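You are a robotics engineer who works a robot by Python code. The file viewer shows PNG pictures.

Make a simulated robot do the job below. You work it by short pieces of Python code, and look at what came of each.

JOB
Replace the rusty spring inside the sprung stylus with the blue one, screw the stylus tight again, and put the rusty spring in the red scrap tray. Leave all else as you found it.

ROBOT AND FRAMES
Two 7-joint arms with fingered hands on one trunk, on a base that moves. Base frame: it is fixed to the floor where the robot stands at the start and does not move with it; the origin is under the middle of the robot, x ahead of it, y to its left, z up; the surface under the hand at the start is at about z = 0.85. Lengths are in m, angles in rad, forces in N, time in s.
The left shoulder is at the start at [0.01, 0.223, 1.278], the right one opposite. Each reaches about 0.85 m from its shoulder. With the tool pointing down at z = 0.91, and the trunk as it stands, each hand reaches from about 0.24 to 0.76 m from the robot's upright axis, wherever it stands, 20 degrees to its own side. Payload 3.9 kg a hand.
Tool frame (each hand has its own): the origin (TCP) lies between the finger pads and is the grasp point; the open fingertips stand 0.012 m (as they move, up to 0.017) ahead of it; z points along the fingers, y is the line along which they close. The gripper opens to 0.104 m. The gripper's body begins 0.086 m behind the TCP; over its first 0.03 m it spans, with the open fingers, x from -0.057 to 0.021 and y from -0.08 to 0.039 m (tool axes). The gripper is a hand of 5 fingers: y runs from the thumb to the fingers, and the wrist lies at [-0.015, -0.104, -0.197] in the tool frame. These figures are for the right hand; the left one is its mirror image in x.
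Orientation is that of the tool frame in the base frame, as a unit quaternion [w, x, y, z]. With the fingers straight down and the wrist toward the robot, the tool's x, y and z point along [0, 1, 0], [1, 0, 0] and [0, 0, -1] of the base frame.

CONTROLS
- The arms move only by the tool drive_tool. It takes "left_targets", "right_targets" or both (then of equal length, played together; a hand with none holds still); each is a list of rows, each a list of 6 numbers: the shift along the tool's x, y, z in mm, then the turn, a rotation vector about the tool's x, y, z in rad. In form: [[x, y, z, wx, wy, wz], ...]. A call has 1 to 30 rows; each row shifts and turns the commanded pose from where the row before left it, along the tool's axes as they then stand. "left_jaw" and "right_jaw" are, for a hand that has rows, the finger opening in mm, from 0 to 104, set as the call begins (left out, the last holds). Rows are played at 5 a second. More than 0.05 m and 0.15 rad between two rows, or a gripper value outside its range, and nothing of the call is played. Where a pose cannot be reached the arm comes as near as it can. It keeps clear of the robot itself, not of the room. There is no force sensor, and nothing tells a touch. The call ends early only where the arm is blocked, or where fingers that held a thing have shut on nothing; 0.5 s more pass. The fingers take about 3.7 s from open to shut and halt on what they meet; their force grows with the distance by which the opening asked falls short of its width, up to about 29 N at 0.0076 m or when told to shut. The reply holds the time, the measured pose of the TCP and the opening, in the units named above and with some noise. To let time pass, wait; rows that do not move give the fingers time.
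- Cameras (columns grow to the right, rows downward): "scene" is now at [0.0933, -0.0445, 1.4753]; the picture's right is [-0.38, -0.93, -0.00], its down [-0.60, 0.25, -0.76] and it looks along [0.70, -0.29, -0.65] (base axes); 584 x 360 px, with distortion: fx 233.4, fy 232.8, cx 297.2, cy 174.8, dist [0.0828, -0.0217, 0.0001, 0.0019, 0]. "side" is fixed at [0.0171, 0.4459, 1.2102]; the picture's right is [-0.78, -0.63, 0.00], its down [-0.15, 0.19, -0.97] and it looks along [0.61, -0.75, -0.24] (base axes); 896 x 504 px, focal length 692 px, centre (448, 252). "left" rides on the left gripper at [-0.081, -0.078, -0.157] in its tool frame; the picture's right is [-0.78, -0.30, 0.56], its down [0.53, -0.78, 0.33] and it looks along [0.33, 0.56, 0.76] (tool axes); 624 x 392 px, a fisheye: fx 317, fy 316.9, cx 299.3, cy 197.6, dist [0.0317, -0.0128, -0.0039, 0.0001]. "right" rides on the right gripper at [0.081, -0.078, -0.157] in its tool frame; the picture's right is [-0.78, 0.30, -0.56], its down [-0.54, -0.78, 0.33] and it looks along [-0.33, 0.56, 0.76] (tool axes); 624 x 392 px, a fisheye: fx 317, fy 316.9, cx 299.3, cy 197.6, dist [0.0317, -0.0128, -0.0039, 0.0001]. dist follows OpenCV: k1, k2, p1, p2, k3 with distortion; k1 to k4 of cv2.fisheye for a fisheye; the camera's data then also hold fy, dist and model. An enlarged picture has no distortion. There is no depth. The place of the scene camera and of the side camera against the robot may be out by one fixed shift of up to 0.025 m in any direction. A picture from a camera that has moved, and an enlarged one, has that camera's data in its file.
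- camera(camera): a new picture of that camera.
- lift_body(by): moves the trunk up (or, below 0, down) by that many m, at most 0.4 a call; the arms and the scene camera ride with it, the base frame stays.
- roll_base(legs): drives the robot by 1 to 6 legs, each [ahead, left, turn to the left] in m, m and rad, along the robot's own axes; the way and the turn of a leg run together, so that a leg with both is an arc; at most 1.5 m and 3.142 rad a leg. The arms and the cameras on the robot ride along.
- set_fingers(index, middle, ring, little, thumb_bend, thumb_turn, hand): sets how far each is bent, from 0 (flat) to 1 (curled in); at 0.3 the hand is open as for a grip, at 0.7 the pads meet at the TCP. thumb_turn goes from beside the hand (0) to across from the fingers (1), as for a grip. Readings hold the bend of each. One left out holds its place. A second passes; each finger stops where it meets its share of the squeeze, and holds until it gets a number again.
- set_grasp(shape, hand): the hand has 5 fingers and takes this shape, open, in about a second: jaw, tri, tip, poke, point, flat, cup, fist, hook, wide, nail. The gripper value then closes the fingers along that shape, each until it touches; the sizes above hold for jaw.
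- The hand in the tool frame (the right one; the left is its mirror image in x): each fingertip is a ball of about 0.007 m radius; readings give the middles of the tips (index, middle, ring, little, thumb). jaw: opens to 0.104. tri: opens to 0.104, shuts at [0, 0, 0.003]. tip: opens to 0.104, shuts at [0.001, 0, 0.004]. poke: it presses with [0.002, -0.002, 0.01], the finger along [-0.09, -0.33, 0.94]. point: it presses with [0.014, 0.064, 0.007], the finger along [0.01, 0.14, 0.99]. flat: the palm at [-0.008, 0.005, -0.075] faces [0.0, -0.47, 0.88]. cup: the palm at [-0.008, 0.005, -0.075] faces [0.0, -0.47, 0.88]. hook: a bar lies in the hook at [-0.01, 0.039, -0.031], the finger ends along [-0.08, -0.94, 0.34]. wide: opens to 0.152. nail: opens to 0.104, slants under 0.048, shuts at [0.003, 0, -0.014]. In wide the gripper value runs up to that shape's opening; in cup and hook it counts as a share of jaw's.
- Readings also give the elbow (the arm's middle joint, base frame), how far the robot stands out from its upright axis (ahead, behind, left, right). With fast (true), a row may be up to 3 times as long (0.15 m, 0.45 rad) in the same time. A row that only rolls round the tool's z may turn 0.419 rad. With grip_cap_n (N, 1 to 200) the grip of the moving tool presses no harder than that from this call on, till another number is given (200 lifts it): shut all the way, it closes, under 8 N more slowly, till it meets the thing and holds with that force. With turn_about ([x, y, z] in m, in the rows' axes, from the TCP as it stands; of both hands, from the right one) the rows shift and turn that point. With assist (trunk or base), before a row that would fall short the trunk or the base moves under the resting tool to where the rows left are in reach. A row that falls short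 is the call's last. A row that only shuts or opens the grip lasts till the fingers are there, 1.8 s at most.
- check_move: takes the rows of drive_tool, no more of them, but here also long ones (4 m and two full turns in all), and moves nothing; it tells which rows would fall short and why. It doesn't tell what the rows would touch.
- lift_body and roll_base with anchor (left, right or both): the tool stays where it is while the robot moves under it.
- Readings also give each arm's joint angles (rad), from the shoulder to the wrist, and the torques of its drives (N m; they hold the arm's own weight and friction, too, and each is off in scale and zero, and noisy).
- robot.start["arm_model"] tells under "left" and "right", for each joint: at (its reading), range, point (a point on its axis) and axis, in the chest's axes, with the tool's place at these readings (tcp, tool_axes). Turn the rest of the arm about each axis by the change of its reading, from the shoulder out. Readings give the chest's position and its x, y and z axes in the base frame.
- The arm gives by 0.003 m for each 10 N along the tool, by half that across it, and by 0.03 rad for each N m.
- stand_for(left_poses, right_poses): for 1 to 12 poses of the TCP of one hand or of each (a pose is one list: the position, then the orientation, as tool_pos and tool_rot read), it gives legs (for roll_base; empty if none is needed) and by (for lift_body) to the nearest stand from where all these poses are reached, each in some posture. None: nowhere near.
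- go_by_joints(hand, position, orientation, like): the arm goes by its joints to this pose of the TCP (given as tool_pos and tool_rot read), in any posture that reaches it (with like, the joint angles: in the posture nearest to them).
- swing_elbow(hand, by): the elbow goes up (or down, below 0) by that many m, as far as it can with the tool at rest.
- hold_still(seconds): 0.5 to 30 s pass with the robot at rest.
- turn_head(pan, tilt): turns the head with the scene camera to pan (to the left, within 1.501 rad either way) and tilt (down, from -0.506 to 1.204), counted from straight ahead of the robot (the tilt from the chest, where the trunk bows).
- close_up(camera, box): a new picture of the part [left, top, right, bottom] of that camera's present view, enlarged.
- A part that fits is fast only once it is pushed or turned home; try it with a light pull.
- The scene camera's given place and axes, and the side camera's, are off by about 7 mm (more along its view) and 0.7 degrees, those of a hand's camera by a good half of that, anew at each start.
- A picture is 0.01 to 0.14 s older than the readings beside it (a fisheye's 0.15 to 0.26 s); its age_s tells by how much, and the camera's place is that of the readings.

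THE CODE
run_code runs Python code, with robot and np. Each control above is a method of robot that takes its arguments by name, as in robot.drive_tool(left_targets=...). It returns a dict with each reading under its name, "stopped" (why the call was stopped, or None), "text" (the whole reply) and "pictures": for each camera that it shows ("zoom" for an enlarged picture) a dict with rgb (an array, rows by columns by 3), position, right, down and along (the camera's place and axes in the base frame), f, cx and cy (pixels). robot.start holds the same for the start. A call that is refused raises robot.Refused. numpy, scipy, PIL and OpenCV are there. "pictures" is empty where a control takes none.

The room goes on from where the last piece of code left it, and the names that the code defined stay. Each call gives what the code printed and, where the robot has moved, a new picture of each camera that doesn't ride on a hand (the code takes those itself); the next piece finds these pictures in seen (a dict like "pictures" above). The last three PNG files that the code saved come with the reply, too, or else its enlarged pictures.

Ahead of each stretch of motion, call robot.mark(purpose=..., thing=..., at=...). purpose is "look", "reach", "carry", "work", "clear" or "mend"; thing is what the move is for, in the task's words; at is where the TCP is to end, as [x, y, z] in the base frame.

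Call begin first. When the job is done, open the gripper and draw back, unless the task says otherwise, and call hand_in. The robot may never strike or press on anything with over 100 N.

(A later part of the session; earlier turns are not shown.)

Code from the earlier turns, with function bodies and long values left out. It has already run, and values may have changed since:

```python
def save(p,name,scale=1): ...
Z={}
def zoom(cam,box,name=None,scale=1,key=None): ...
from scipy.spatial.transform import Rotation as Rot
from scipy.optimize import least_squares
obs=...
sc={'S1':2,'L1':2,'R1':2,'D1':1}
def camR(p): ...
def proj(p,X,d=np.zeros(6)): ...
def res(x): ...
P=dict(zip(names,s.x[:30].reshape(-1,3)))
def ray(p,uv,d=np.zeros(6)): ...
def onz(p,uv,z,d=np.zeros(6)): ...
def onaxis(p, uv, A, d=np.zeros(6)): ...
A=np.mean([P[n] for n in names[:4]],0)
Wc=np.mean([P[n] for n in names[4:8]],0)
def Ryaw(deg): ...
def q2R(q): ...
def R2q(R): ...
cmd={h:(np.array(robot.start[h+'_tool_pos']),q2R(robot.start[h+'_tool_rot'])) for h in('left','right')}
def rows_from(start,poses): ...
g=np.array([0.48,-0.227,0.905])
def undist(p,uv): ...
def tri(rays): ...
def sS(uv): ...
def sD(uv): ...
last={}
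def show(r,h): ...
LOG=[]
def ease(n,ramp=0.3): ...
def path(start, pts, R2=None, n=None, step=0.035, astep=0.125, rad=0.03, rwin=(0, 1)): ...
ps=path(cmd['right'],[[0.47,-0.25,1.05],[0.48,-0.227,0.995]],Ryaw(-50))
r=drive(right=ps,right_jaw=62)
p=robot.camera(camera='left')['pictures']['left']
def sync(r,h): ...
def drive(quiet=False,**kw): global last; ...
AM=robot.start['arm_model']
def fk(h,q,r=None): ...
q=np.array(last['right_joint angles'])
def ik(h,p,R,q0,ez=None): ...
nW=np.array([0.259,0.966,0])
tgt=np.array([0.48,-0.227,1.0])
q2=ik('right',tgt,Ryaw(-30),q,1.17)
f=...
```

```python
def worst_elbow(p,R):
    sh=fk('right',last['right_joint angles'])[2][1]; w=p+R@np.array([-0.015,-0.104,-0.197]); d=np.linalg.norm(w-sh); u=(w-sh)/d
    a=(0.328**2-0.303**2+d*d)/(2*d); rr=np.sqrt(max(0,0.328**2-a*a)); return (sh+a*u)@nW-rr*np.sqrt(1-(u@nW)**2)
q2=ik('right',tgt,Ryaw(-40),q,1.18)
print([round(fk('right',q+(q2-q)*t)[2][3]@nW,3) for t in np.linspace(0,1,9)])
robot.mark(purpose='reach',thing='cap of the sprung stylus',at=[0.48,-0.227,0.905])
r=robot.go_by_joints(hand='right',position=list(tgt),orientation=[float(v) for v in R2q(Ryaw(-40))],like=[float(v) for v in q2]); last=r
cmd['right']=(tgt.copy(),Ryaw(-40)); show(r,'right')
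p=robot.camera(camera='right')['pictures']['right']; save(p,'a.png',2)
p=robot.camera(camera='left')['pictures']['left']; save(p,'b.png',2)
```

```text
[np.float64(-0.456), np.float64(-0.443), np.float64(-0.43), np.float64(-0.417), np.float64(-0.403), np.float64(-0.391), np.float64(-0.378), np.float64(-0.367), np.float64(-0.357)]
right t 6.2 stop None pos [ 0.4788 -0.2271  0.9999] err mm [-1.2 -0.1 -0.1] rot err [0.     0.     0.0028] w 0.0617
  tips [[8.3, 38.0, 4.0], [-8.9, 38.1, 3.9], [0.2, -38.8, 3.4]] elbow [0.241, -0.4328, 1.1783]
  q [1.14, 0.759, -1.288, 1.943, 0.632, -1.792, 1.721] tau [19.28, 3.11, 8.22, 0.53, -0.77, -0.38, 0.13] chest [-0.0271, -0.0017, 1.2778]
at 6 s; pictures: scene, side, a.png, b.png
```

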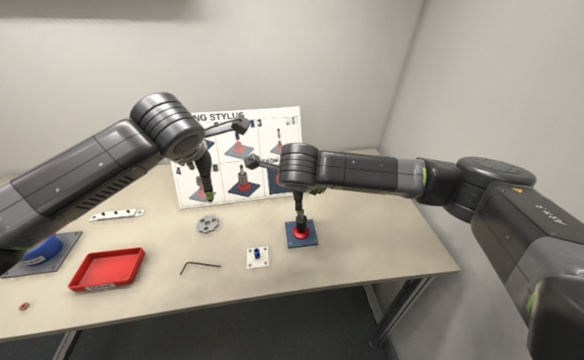

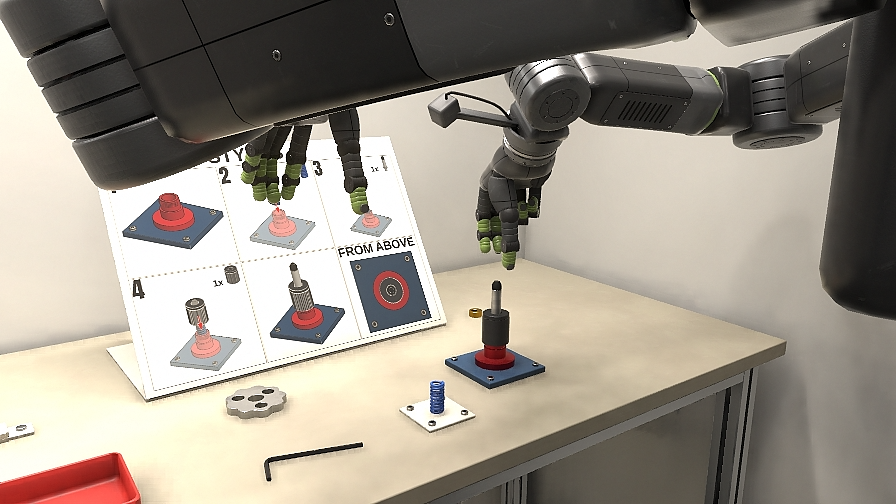

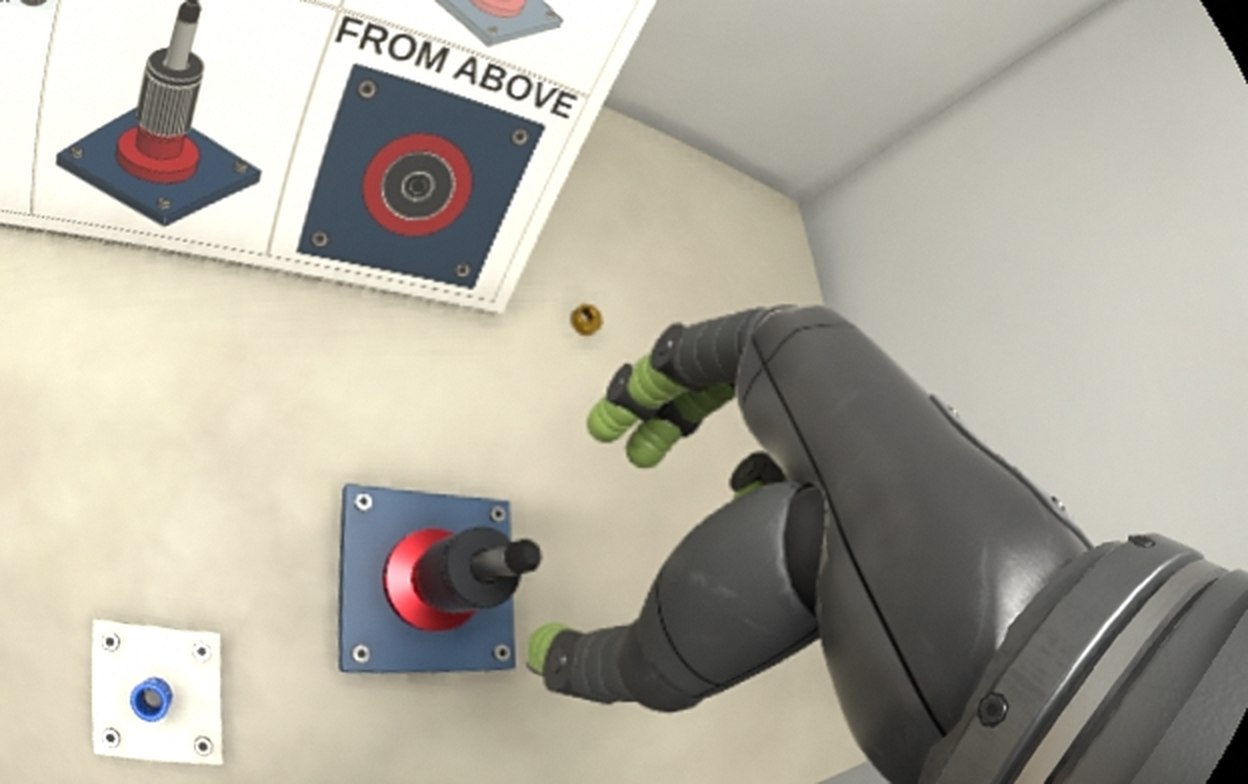

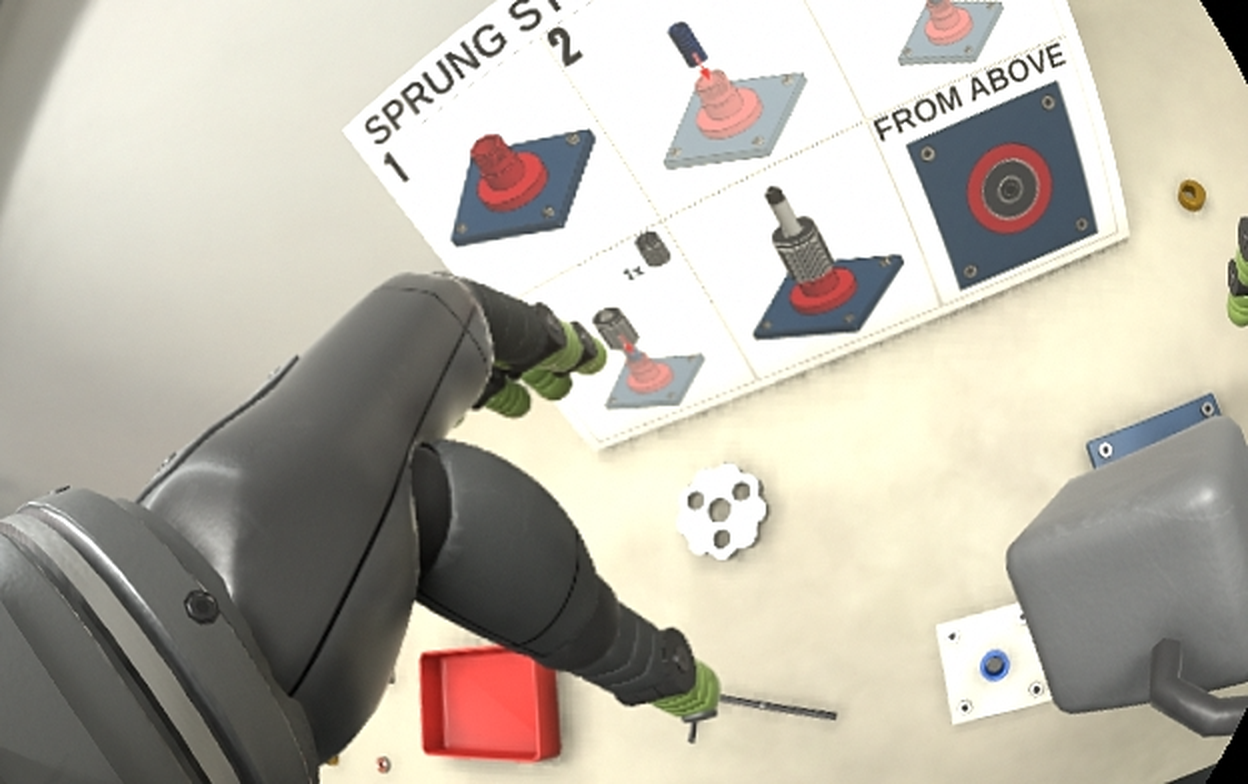

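```python
ST={}
def zoom(cam,box,name=None,scale=1,key=None):
    r=robot.close_up(camera=cam,box=[int(v) for v in box]); p=r['pictures']['zoom']; p['cam']=cam
    if name: save(p,name,scale)
    if key: Z[key]=p; ST[key]=last
    return p
for k,c in dict(S1='scene',L1='left',R1='right',D1='side',D2='side',D3='side',S2='scene').items(): Z[k]['cam']=c; ST[k]=robot.start
p=zoom('right',[160,180,345,350],'a.png',2,'R2'); print({a:b for a,b in p.items() if a!='rgb'})
zoom('right',[35,295,125,391],'b.png',1,'R2w')
zoom('side',[430,205,570,390],'c.png',1.5,'D4')
```

```text
{'position': array([ 0.4725, -0.1158,  1.1567]), 'right': array([-0.2705, -0.7854,  0.5568]), 'down': array([-0.9392,  0.0879, -0.3321]), 'along': array([ 0.2119, -0.6128, -0.7613]), 'f': 940.6, 'cx': 476.7, 'cy': 78.6, 'age_s': 0.179, 'cam': 'right'}
at 6 s; pictures: a.png, b.png, c.png
```

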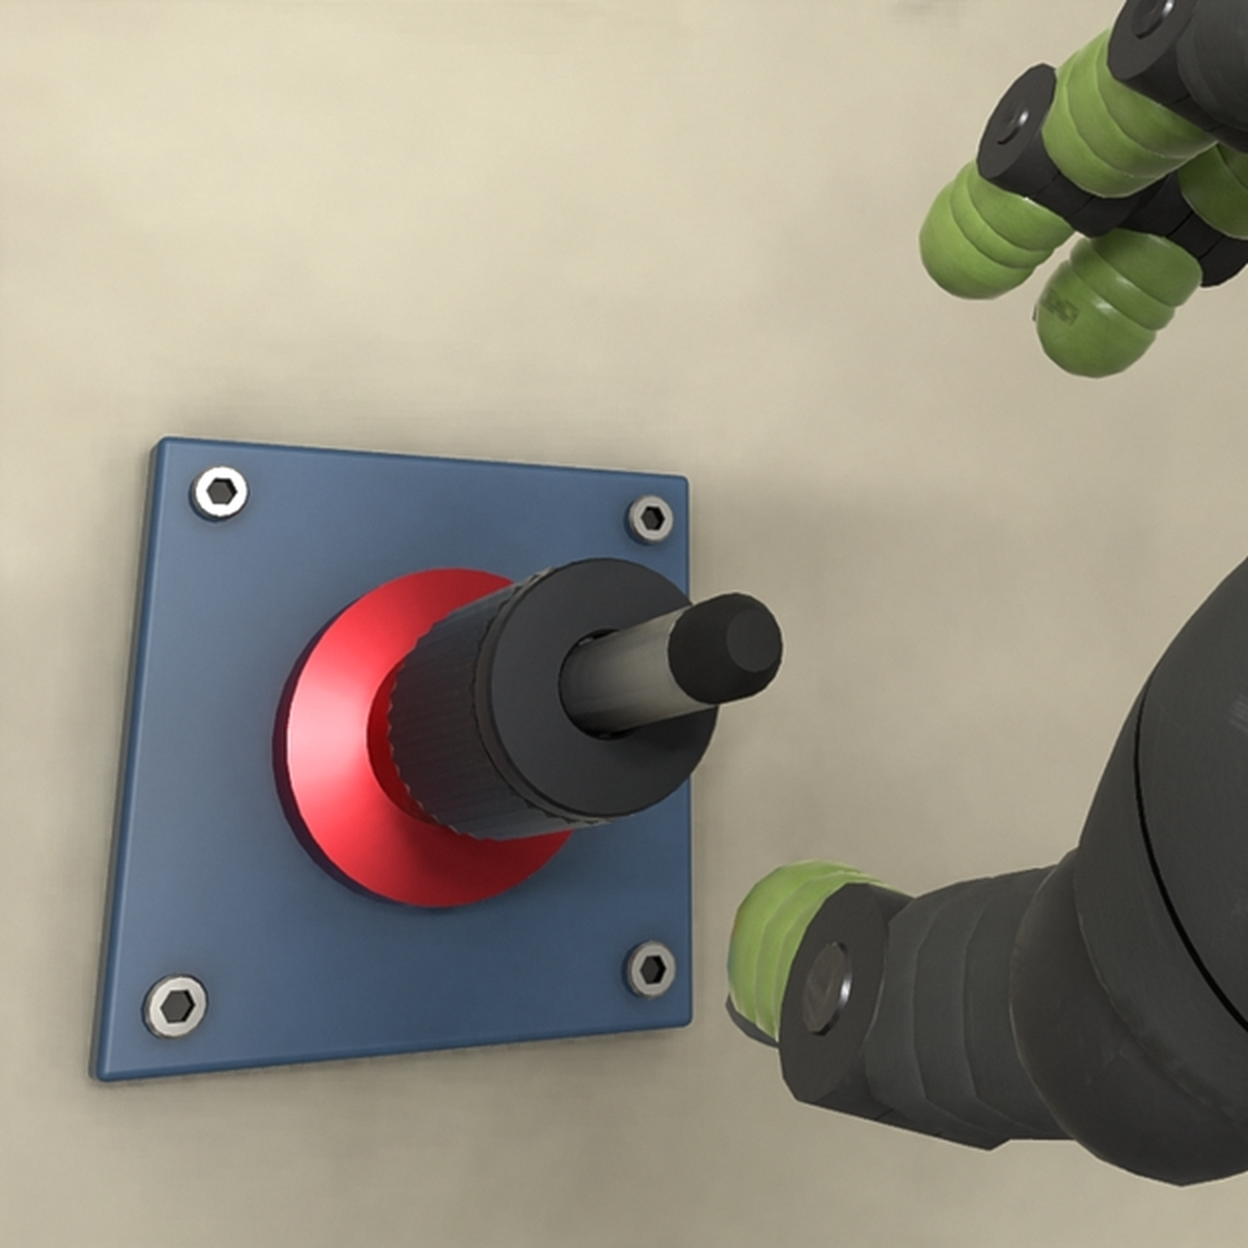

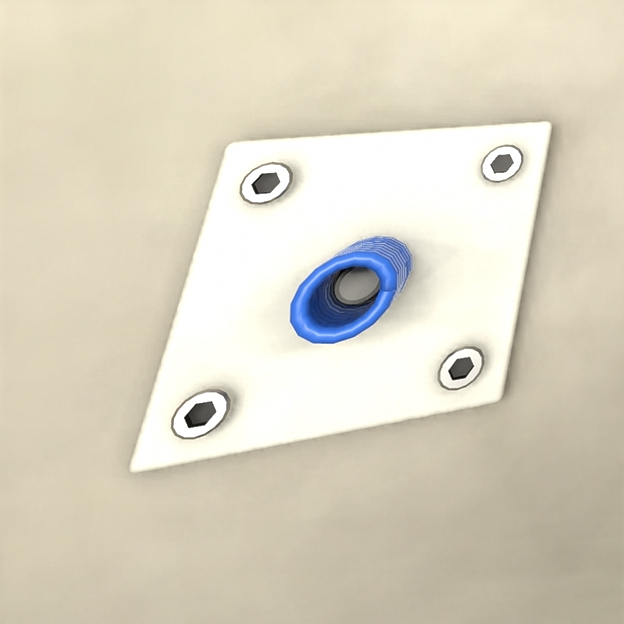

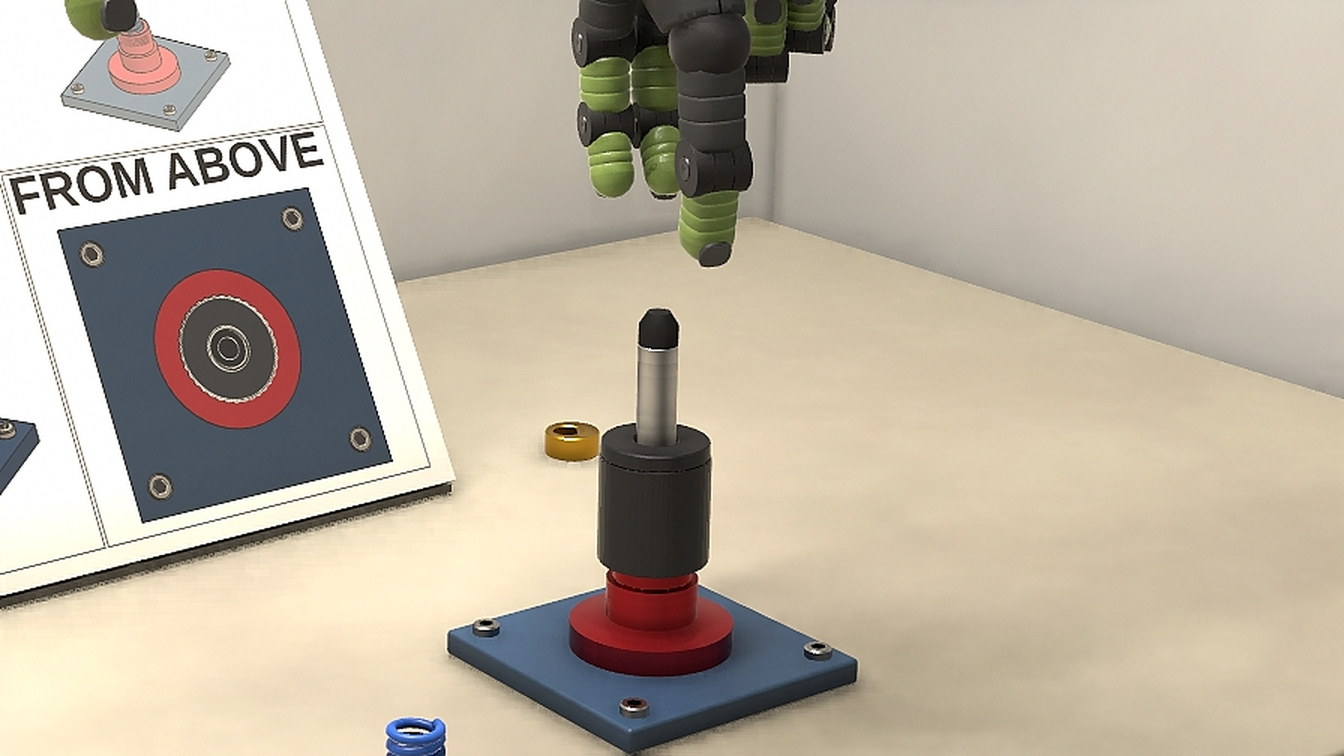

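```python
OBS={k:{n:np.array(uv,float)/sc[k] for n,uv in v.items()} for k,v in obs.items()}
def addobs(k,s,**kw):
    OBS.setdefault(k,{}).update({n:np.array(uv,float)/s for n,uv in kw.items()})
addobs('R2',2,B4=(221,491),B3=(652,518),B2=(652,968),B1=(177,1005),T=(752,640),right0=(973,244),right1=(1093,320))
addobs('R2w',1,W4=(265.5,183),W3=(502,163.5),W2=(460.5,368),W1=(200.5,414.5),SP=(343,297))
addobs('D4',1.5,right0=(612,175),right1=(665,174),right4=(706,238),T=(659,311),B4=(486,625.5),B1=(633.5,705),B2=(818,648))
CAMS=['scene','side','left','right']
def model_pts(m):
    o={}
    for nm,(x,y,z,a,s) in(('B',m[0:5]),('W',m[5:10])):
        for i,(u,v) in enumerate([(-1,1),(-1,-1),(1,-1),(1,1)]):
            o[nm+str(i+1)]=np.array([x+s*(u*np.cos(a)-v*np.sin(a)),y+s*(u*np.sin(a)+v*np.cos(a)),z])
    o['T']=np.array([m[0],m[1],m[10]]); o['SP']=np.array(m[11:14]); return o
def corr(p,co,tcp=None,e=None):
    R=camR(p); c=p['position']+R@co[:3]; R=R@Rot.from_rotvec(co[3:]).as_matrix()
    if e is not None:
        E=Rot.from_rotvec(e[3:]).as_matrix(); c=tcp+E@(c-tcp)+e[:3]; R=E@R
    return dict(p,position=c,right=R[:,0],down=R[:,1],along=R[:,2])
def pj(p,X):
    q=(np.asarray(X)-p['position'])@np.array([p['right'],p['down'],p['along']]).T
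    return np.stack([p['f']*q[...,0]/q[...,2]+p['cx'],p['f']*q[...,1]/q[...,2]+p['cy']],-1)
M=np.array([0.48,-0.227,0.8554,-0.26,0.0365,0.455,-0.084,0.8513,-0.26,0.0213,0.96,0.455,-0.084,0.882]); CO={c:np.zeros(6) for c in CAMS}; PE={}
def bundle(verbose=True):
    global M,CO,PE,P,A,Wc
    sts=[]; tips=[]
    for k,o in OBS.items():
        t=ST[k]['clock']
        if Z[k]['cam'] in('left','right','scene') and (Z[k]['cam'],t) not in sts: sts.append((Z[k]['cam'],t))
        for n in o:
            if n[:-1] in('left','right'):
                if (n[:-1],t) not in sts: sts.append((n[:-1],t))
                if (n,t) not in tips: tips.append((n,t))
    def unpack(x):
        return x[:14],dict(zip(CAMS,x[14:38].reshape(4,6))),dict(zip(sts,x[38:38+6*len(sts)].reshape(-1,6))),dict(zip(tips,x[38+6*len(sts):].reshape(-1,3)))
    def res(x,pr=False):
        m,co,pe,te=unpack(x); pts=model_pts(m); out=[]
        for k,o in OBS.items():
            c=Z[k]['cam']; st=ST[k]; t=st['clock']
            p=corr(Z[k],co[c]) if c=='side' else corr(Z[k],co[c],np.array(st[c+'_tool_pos']) if c!='scene' else Z[k]['position'],pe[(c,t)])
            ee=[]
            for n,uv in o.items():
                sg=max(0.5,p['f']/2500)
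                if n in pts:
                    X=pts[n]
                    if n in('T','SP'): sg*=2.5
                else:
                    h=n[:-1]; e=pe[(h,t)]; X=np.array(st[h+'_tool_pos'])+e[:3]+Rot.from_rotvec(e[3:]).apply(q2R(st[h+'_tool_rot'])@(np.array(st[h+'_fingertips'][int(n[-1])])+te[(n,t)])); sg*=2.5
                d=pj(p,X)-uv; out.append(d/sg); ee.append((n,np.round(d,1).tolist()))
            if pr: print(k,ee)
        for c in CAMS:
            s=(0.008,0.008) if c in('scene','side') else (0.0025,0.004)
            out+=[co[c][:3]/s[0],co[c][3:]/s[1]]
        for e in pe.values(): out+=[e[:3]/0.0003,e[3:]/0.0015]
        for e in te.values(): out.append(e/np.array([0.0004,0.001,0.0006]))
        return np.concatenate(out)
    x0=np.r_[M,np.concatenate([CO[c] for c in CAMS]),np.concatenate([PE.get(s,np.zeros(6)) for s in sts]),np.zeros(3*len(tips))]
    s=least_squares(res,x0,x_scale=0.002,method='lm'); M,CO,PE,te=unpack(s.x); P=model_pts(M); A=M[:3].copy(); Wc=M[5:8].copy()
    sd=np.sqrt(np.diag(np.linalg.inv(s.jac.T@s.jac)))
    if verbose: res(s.x,True); print({k:np.round(v*1000,1).tolist() for k,v in PE.items()}); print({k:np.round(v*1000,1).tolist() for k,v in te.items()})
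    print('cost',s.cost,'M',M,'sd',sd[:3]); print(CO)
bundle()
```

```text
S1 [('B1', [0.2, -0.0]), ('B2', [-0.2, 0.1]), ('B3', [0.1, 0.1]), ('B4', [-0.0, 0.1]), ('W1', [0.0, 0.1]), ('W2', [-0.0, -0.0]), ('W3', [-0.1, -0.2]), ('W4', [0.3, 0.0]), ('T', [-0.5, -0.5]), ('SP', [-0.4, 0.3])]
L1 [('B4', [0.3, 0.2]), ('B3', [0.0, -0.1]), ('B2', [0.1, -0.3]), ('B1', [-0.2, -0.1]), ('W4', [-0.0, 0.0]), ('W3', [0.1, -0.1]), ('W2', [-0.2, 0.2]), ('W1', [-0.2, 0.3]), ('T', [-0.1, -0.3]), ('SP', [-0.2, 0.5])]
R1 [('B1', [0.2, 0.0]), ('B2', [-0.2, 0.5]), ('B3', [0.2, -0.1]), ('W2', [0.2, -0.3]), ('W3', [-0.1, -0.0]), ('W4', [0.1, 0.1]), ('T', [-1.3, -0.8]), ('SP', [-1.7, 0.2])]
D1 [('B4', [0.3, 0.3]), ('B1', [0.2, 0.4]), ('B2', [-0.3, 0.3]), ('W4', [-0.0, 0.2]), ('W1', [0.2, 0.1]), ('W2', [-0.2, 0.1]), ('T', [0.5, 0.4]), ('SP', [-0.4, 0.5])]
R2 [('B4', [-0.1, -0.1]), ('B3', [-0.1, -0.2]), ('B2', [-0.1, 0.2]), ('B1', [0.1, 0.0]), ('T', [-0.5, -0.1]), ('right0', [0.7, 0.3]), ('right1', [-0.1, 0.1])]
R2w [('W4', [0.2, 0.2]), ('W3', [-0.2, -0.1]), ('W2', [0.4, 0.2]), ('W1', [-0.3, -0.2]), ('SP', [0.6, -1.0])]
D4 [('right0', [-1.0, 0.9]), ('right1', [0.0, -0.3]), ('right4', [-0.9, -0.6]), ('T', [0.2, 0.9]), ('B4', [-0.1, -0.8]), ('B1', [0.3, -0.7]), ('B2', [-0.2, -0.1])]
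{('scene', 0.0): [0.0, -0.0, -0.0, -0.1, 0.3, -0.2], ('left', 0.0): [0.0, 0.1, 0.1, 0.0, 0.2, 0.2], ('right', 0.0): [-0.2, 0.1, 0.1, 0.9, 0.6, 1.2], ('right', 6.2): [0.2, -0.2, -0.1, -0.5, -0.6, -0.0]}
{('right0', 6.2): [0.2, 0.1, 0.1], ('right1', 6.2): [0.0, 0.4, -0.0], ('right4', 6.2): [-0.1, -0.2, 0.1]}
cost 26.222612294215644 M [ 0.4788 -0.2234  0.861  -0.2561  0.0359  0.4536 -0.0826  0.857  -0.2558  0.021   0.9638  0.4538 -0.0826  0.8874] sd [0.0006 0.0007 0.0008]
{'scene': array([ 0.0038,  0.0104,  0.0187, -0.0079,  0.008 , -0.0004]), 'side': array([ 0.006 ,  0.0098,  0.0071,  0.0035, -0.0008, -0.0102]), 'left': array([-0.0053,  0.0002, -0.0014, -0.002 , -0.0026,  0.0001]), 'right': array([-0.0002, -0.0044, -0.0013,  0.0089, -0.0067, -0.0014])}
at 6 s; pictures: none, as the robot has not moved
```

```python
gz=0.911
robot.mark(purpose='reach',thing='cap of the sprung stylus',at=[float(A[0]),float(A[1]),gz])
ps=path(cmd['right'],[[A[0],A[1],0.97],[A[0],A[1],gz]],n=6)
r=drive(right=ps,right_jaw=52)
zoom('right',[170,180,355,360],'a.png',2,'R3')
zoom('side',[430,255,570,390],'c.png',1.5,'D5')
```

```text
right t 7.9 stop None pos [ 0.4778 -0.2221  0.9111] err mm [-1.   1.3  0.1] rot err [0.     0.     0.0028] w 0.0515
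  tips [[8.5, 33.2, 4.0], [-9.1, 32.2, 3.8], [0.1, -33.4, 3.0]] elbow [0.2293, -0.4271, 1.1424]
  q [1.009, 0.721, -1.384, 1.833, 0.487, -1.635, 1.791] tau [17.66, 4.93, 7.83, 0.29, -0.88, -0.28, 0.03] chest [-0.0272, -0.0016, 1.2773]
at 8 s; pictures: scene, side, a.png, c.png
```

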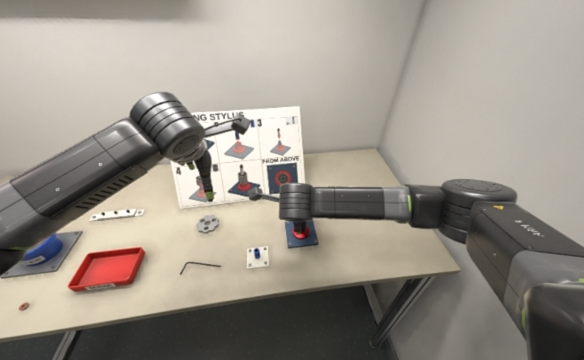

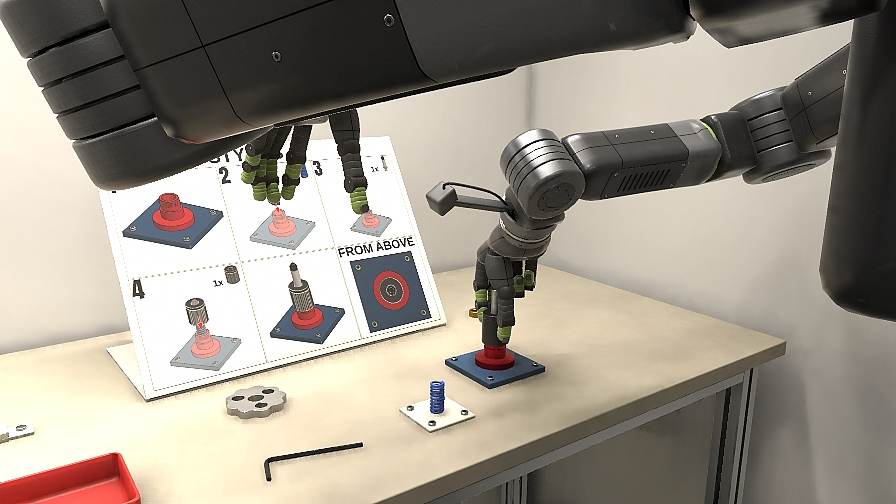

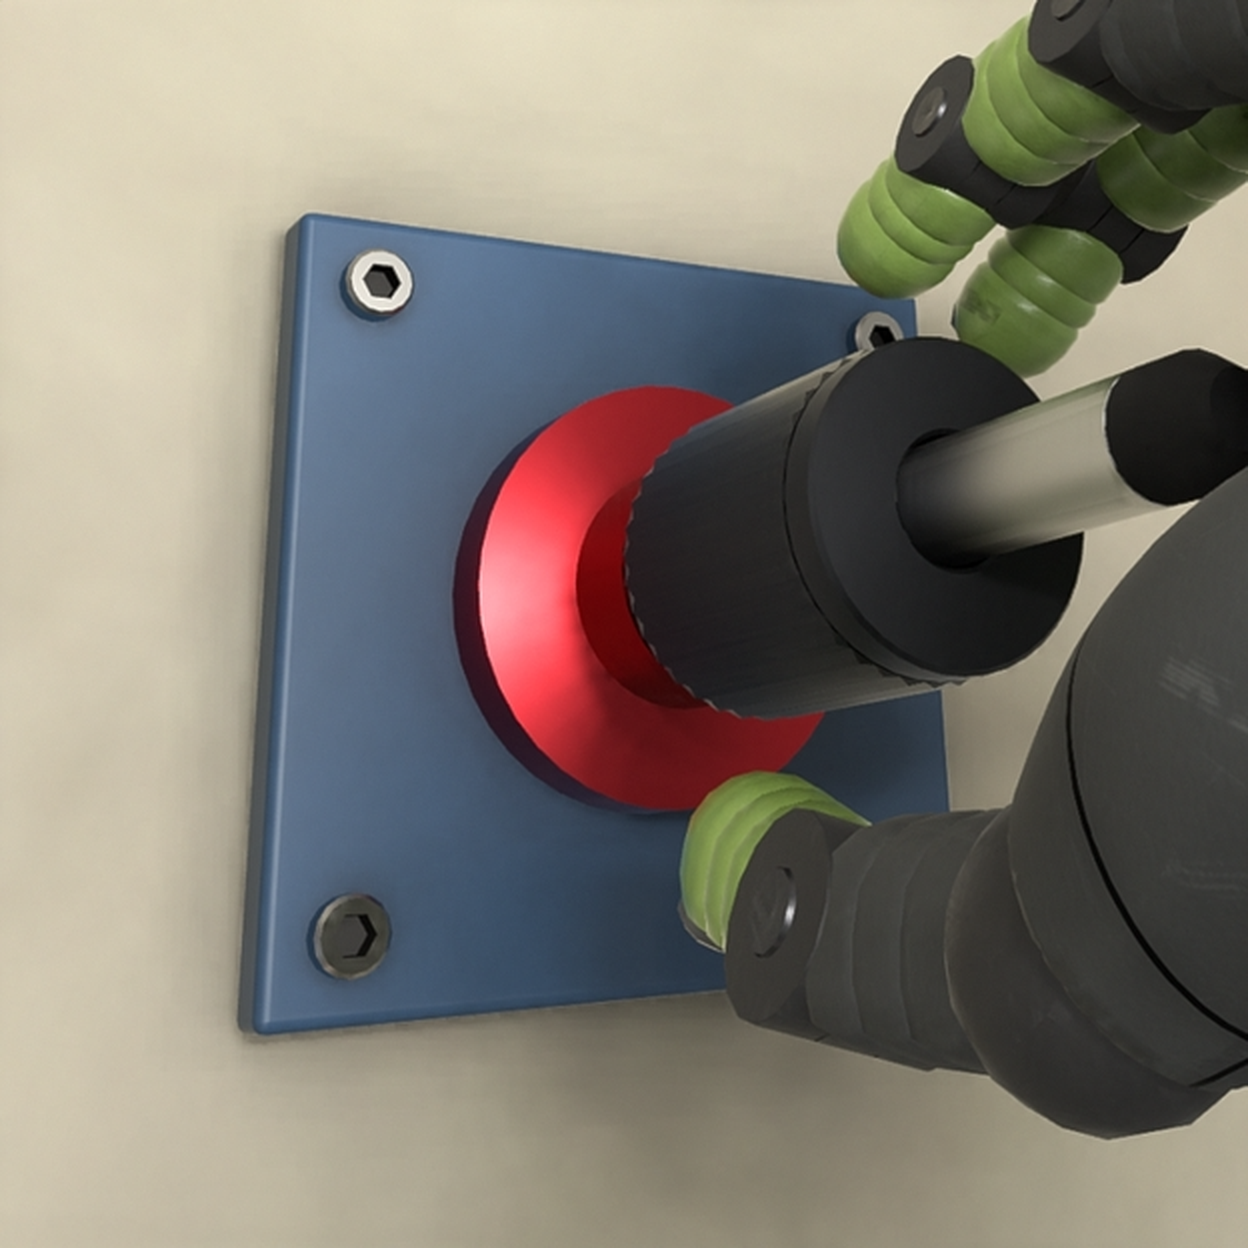

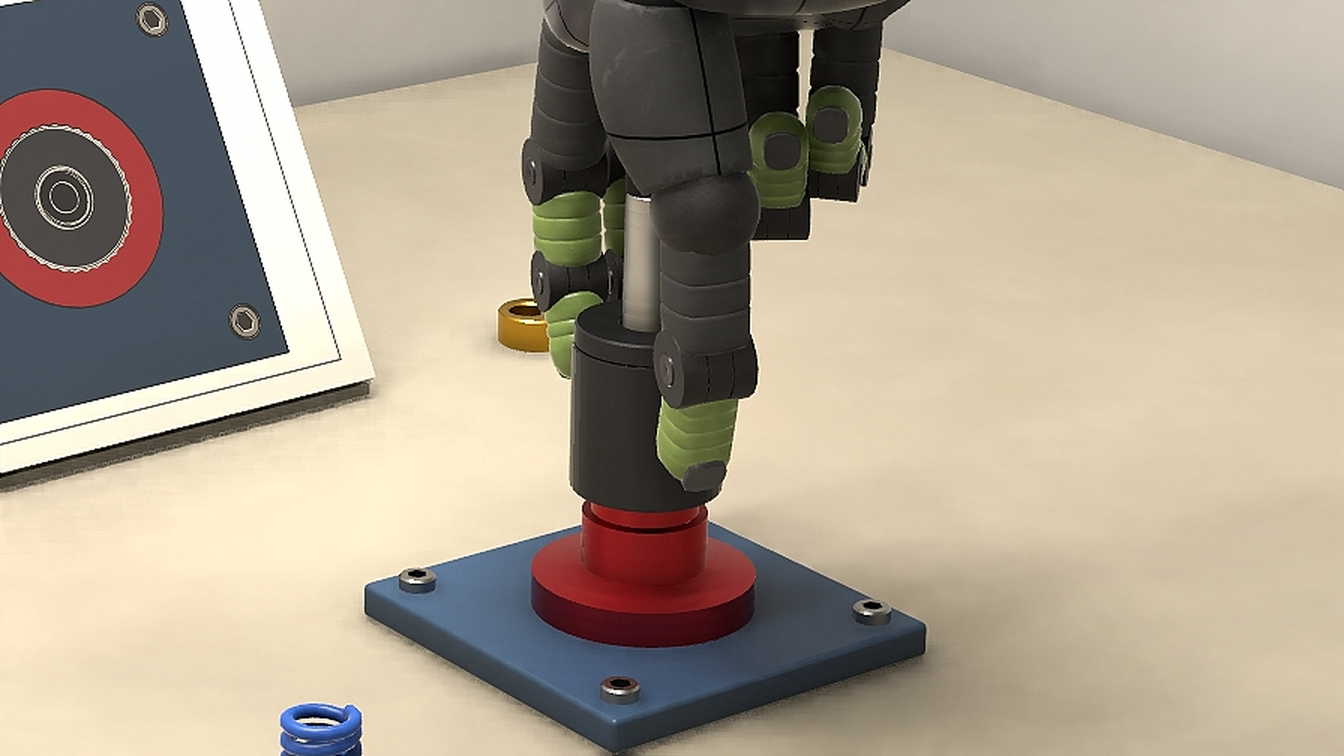

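```python
addobs('R3',2,B4=(381,282),B1=(352,936),B3=(880,338),right0=(891,240),right1=(1013,317))
bundle(False)
def intool(X,h='right',r=None):
    r=r or last; return q2R(r[h+'_tool_rot']).T@(np.asarray(X)-np.array(r[h+'_tool_pos']))
print('axis in tool',intool([A[0],A[1],0.907])*1000, PE[('right',last['clock'])]*1000)
ct=np.array([-0.0003,0.0012,0])
def capPose(yaw,z,off=np.zeros(3)):
    R=Ryaw(yaw); return (np.array([A[0],A[1],z])-R@ct+off,R)
robot.mark(purpose='reach',thing='cap of the sprung stylus',at=[float(A[0]),float(A[1]),gz])
r=drive(right=[cmd['right']],right_jaw=0)
print('axis in tool',intool([A[0],A[1],0.907])*1000)
zoom('right',[170,180,375,360],'a.png',1.5,'R4')
zoom('side',[430,255,570,390],'c.png',1.5,'D6')
```

```text
cost 37.08397783005613 M [ 0.4788 -0.223   0.8603 -0.2569  0.036   0.4538 -0.0818  0.8563 -0.2566  0.021   0.9634  0.4539 -0.0818  0.8868] sd [0.0005 0.0006 0.0007]
{'scene': array([ 0.0032,  0.0104,  0.0174, -0.0081,  0.0084,  0.0002]), 'side': array([ 0.005 ,  0.0099,  0.0047,  0.0032, -0.0001, -0.0099]), 'left': array([-0.0059,  0.0003, -0.0013, -0.0016, -0.0026,  0.0008]), 'right': array([-0.0005, -0.0036, -0.0022,  0.0091, -0.0059, -0.    ])}
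axis in tool [-0.0003  1.3582  4.1   ] [-0.5867 -0.015   0.1339 -0.1643  0.9811 -0.5229]
right t 9.8 stop None pos [ 0.4781 -0.2242  0.9094] err mm [-0.7 -0.8 -1.6] rot err [-0.001  -0.0027  0.0028] w 0.0242
  tips [[9.2, 19.4, 4.0], [-9.1, 17.7, 3.5], [0.4, -22.0, 2.3]] elbow [0.2293, -0.4271, 1.1424]
  q [1.009, 0.723, -1.384, 1.833, 0.485, -1.634, 1.791] tau [17.51, 2.32, 7.59, 1.07, -0.5, 0.05, 0.12] chest [-0.027, -0.0021, 1.2773]
axis in tool [ 1.4176 -0.224   2.4008]
at 10 s; pictures: scene, side, a.png, c.png
```

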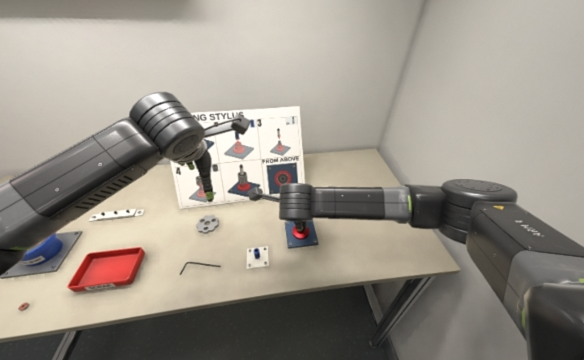

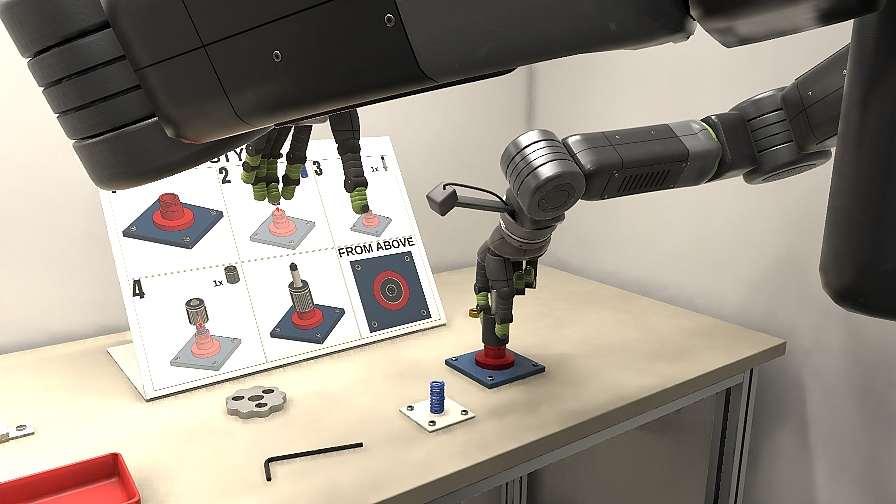

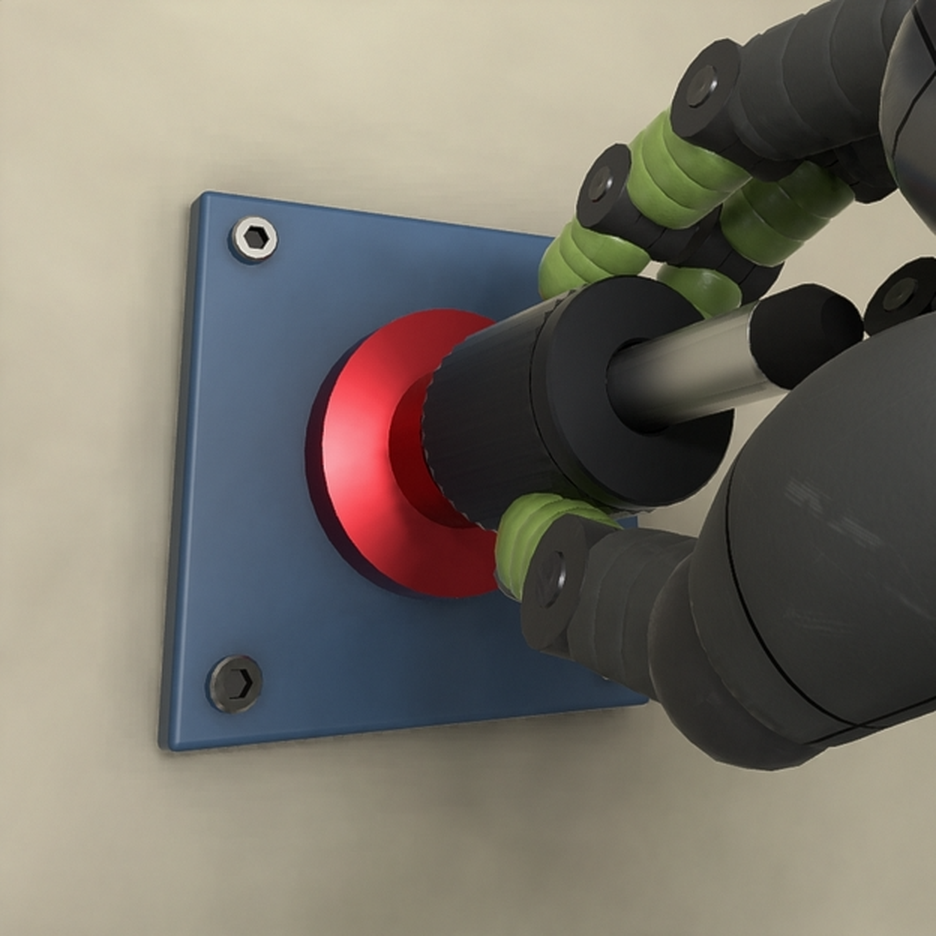

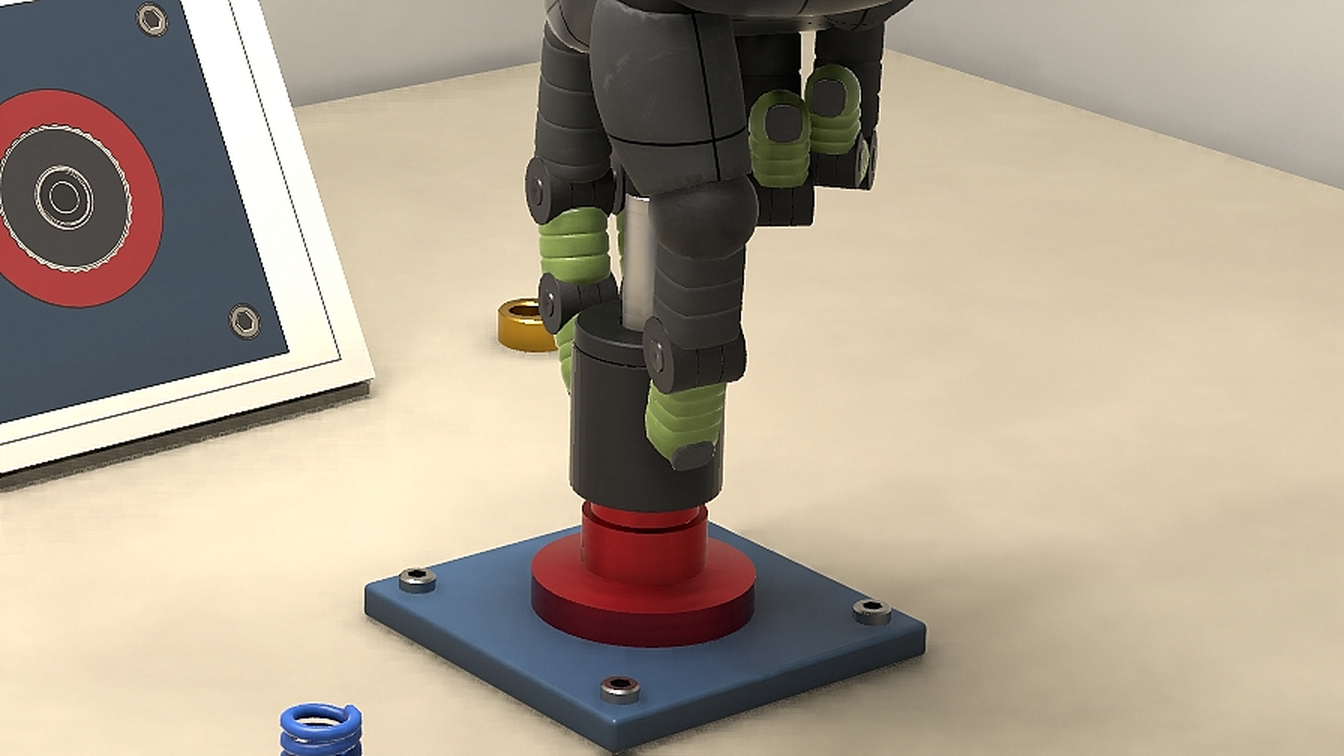

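```python
ct=np.zeros(3)
def turn(y0,y1,z0,z1,n=None,ramp=0.15):
    n=n or int(np.ceil(abs(np.radians(y1-y0))/0.145/(1-ramp)))
    d=cmd['right'][0]-capPose(y0,z0)[0]
    return [capPose(y0+(y1-y0)*s,z0+(z1-z0)*s,d*max(0,1-3*s)) for s in ease(n,ramp)]
robot.mark(purpose='work',thing='cap of the sprung stylus (unscrew)',at=[float(A[0]),float(A[1]),gz])
r=drive(right=turn(-40,50,gz,gz+0.0005))
zoom('right',[150,170,375,380],'a.png',2,'R5')
zoom('side',[430,255,570,390],'c.png',1.5,'D7')
```

```text
right t 12.7 stop None pos [ 0.4808 -0.2225  0.9111] err mm [ 2.   0.5 -0.4] rot err [ 0.005  -0.0039 -0.0042] w 0.0214
  tips [[9.2, 19.4, 4.0], [-7.8, 18.5, 3.3], [-1.7, -20.8, 2.3]] elbow [0.1947, -0.4858, 1.2084]
  q [1.227, 0.991, -1.634, 1.674, 1.489, -0.604, -0.241] tau [17.23, 4.01, 8.92, 0.03, 0.33, 0.28, 0.12] chest [-0.0268, -0.0023, 1.2773]
at 13 s; pictures: scene, side, a.png, c.png
```

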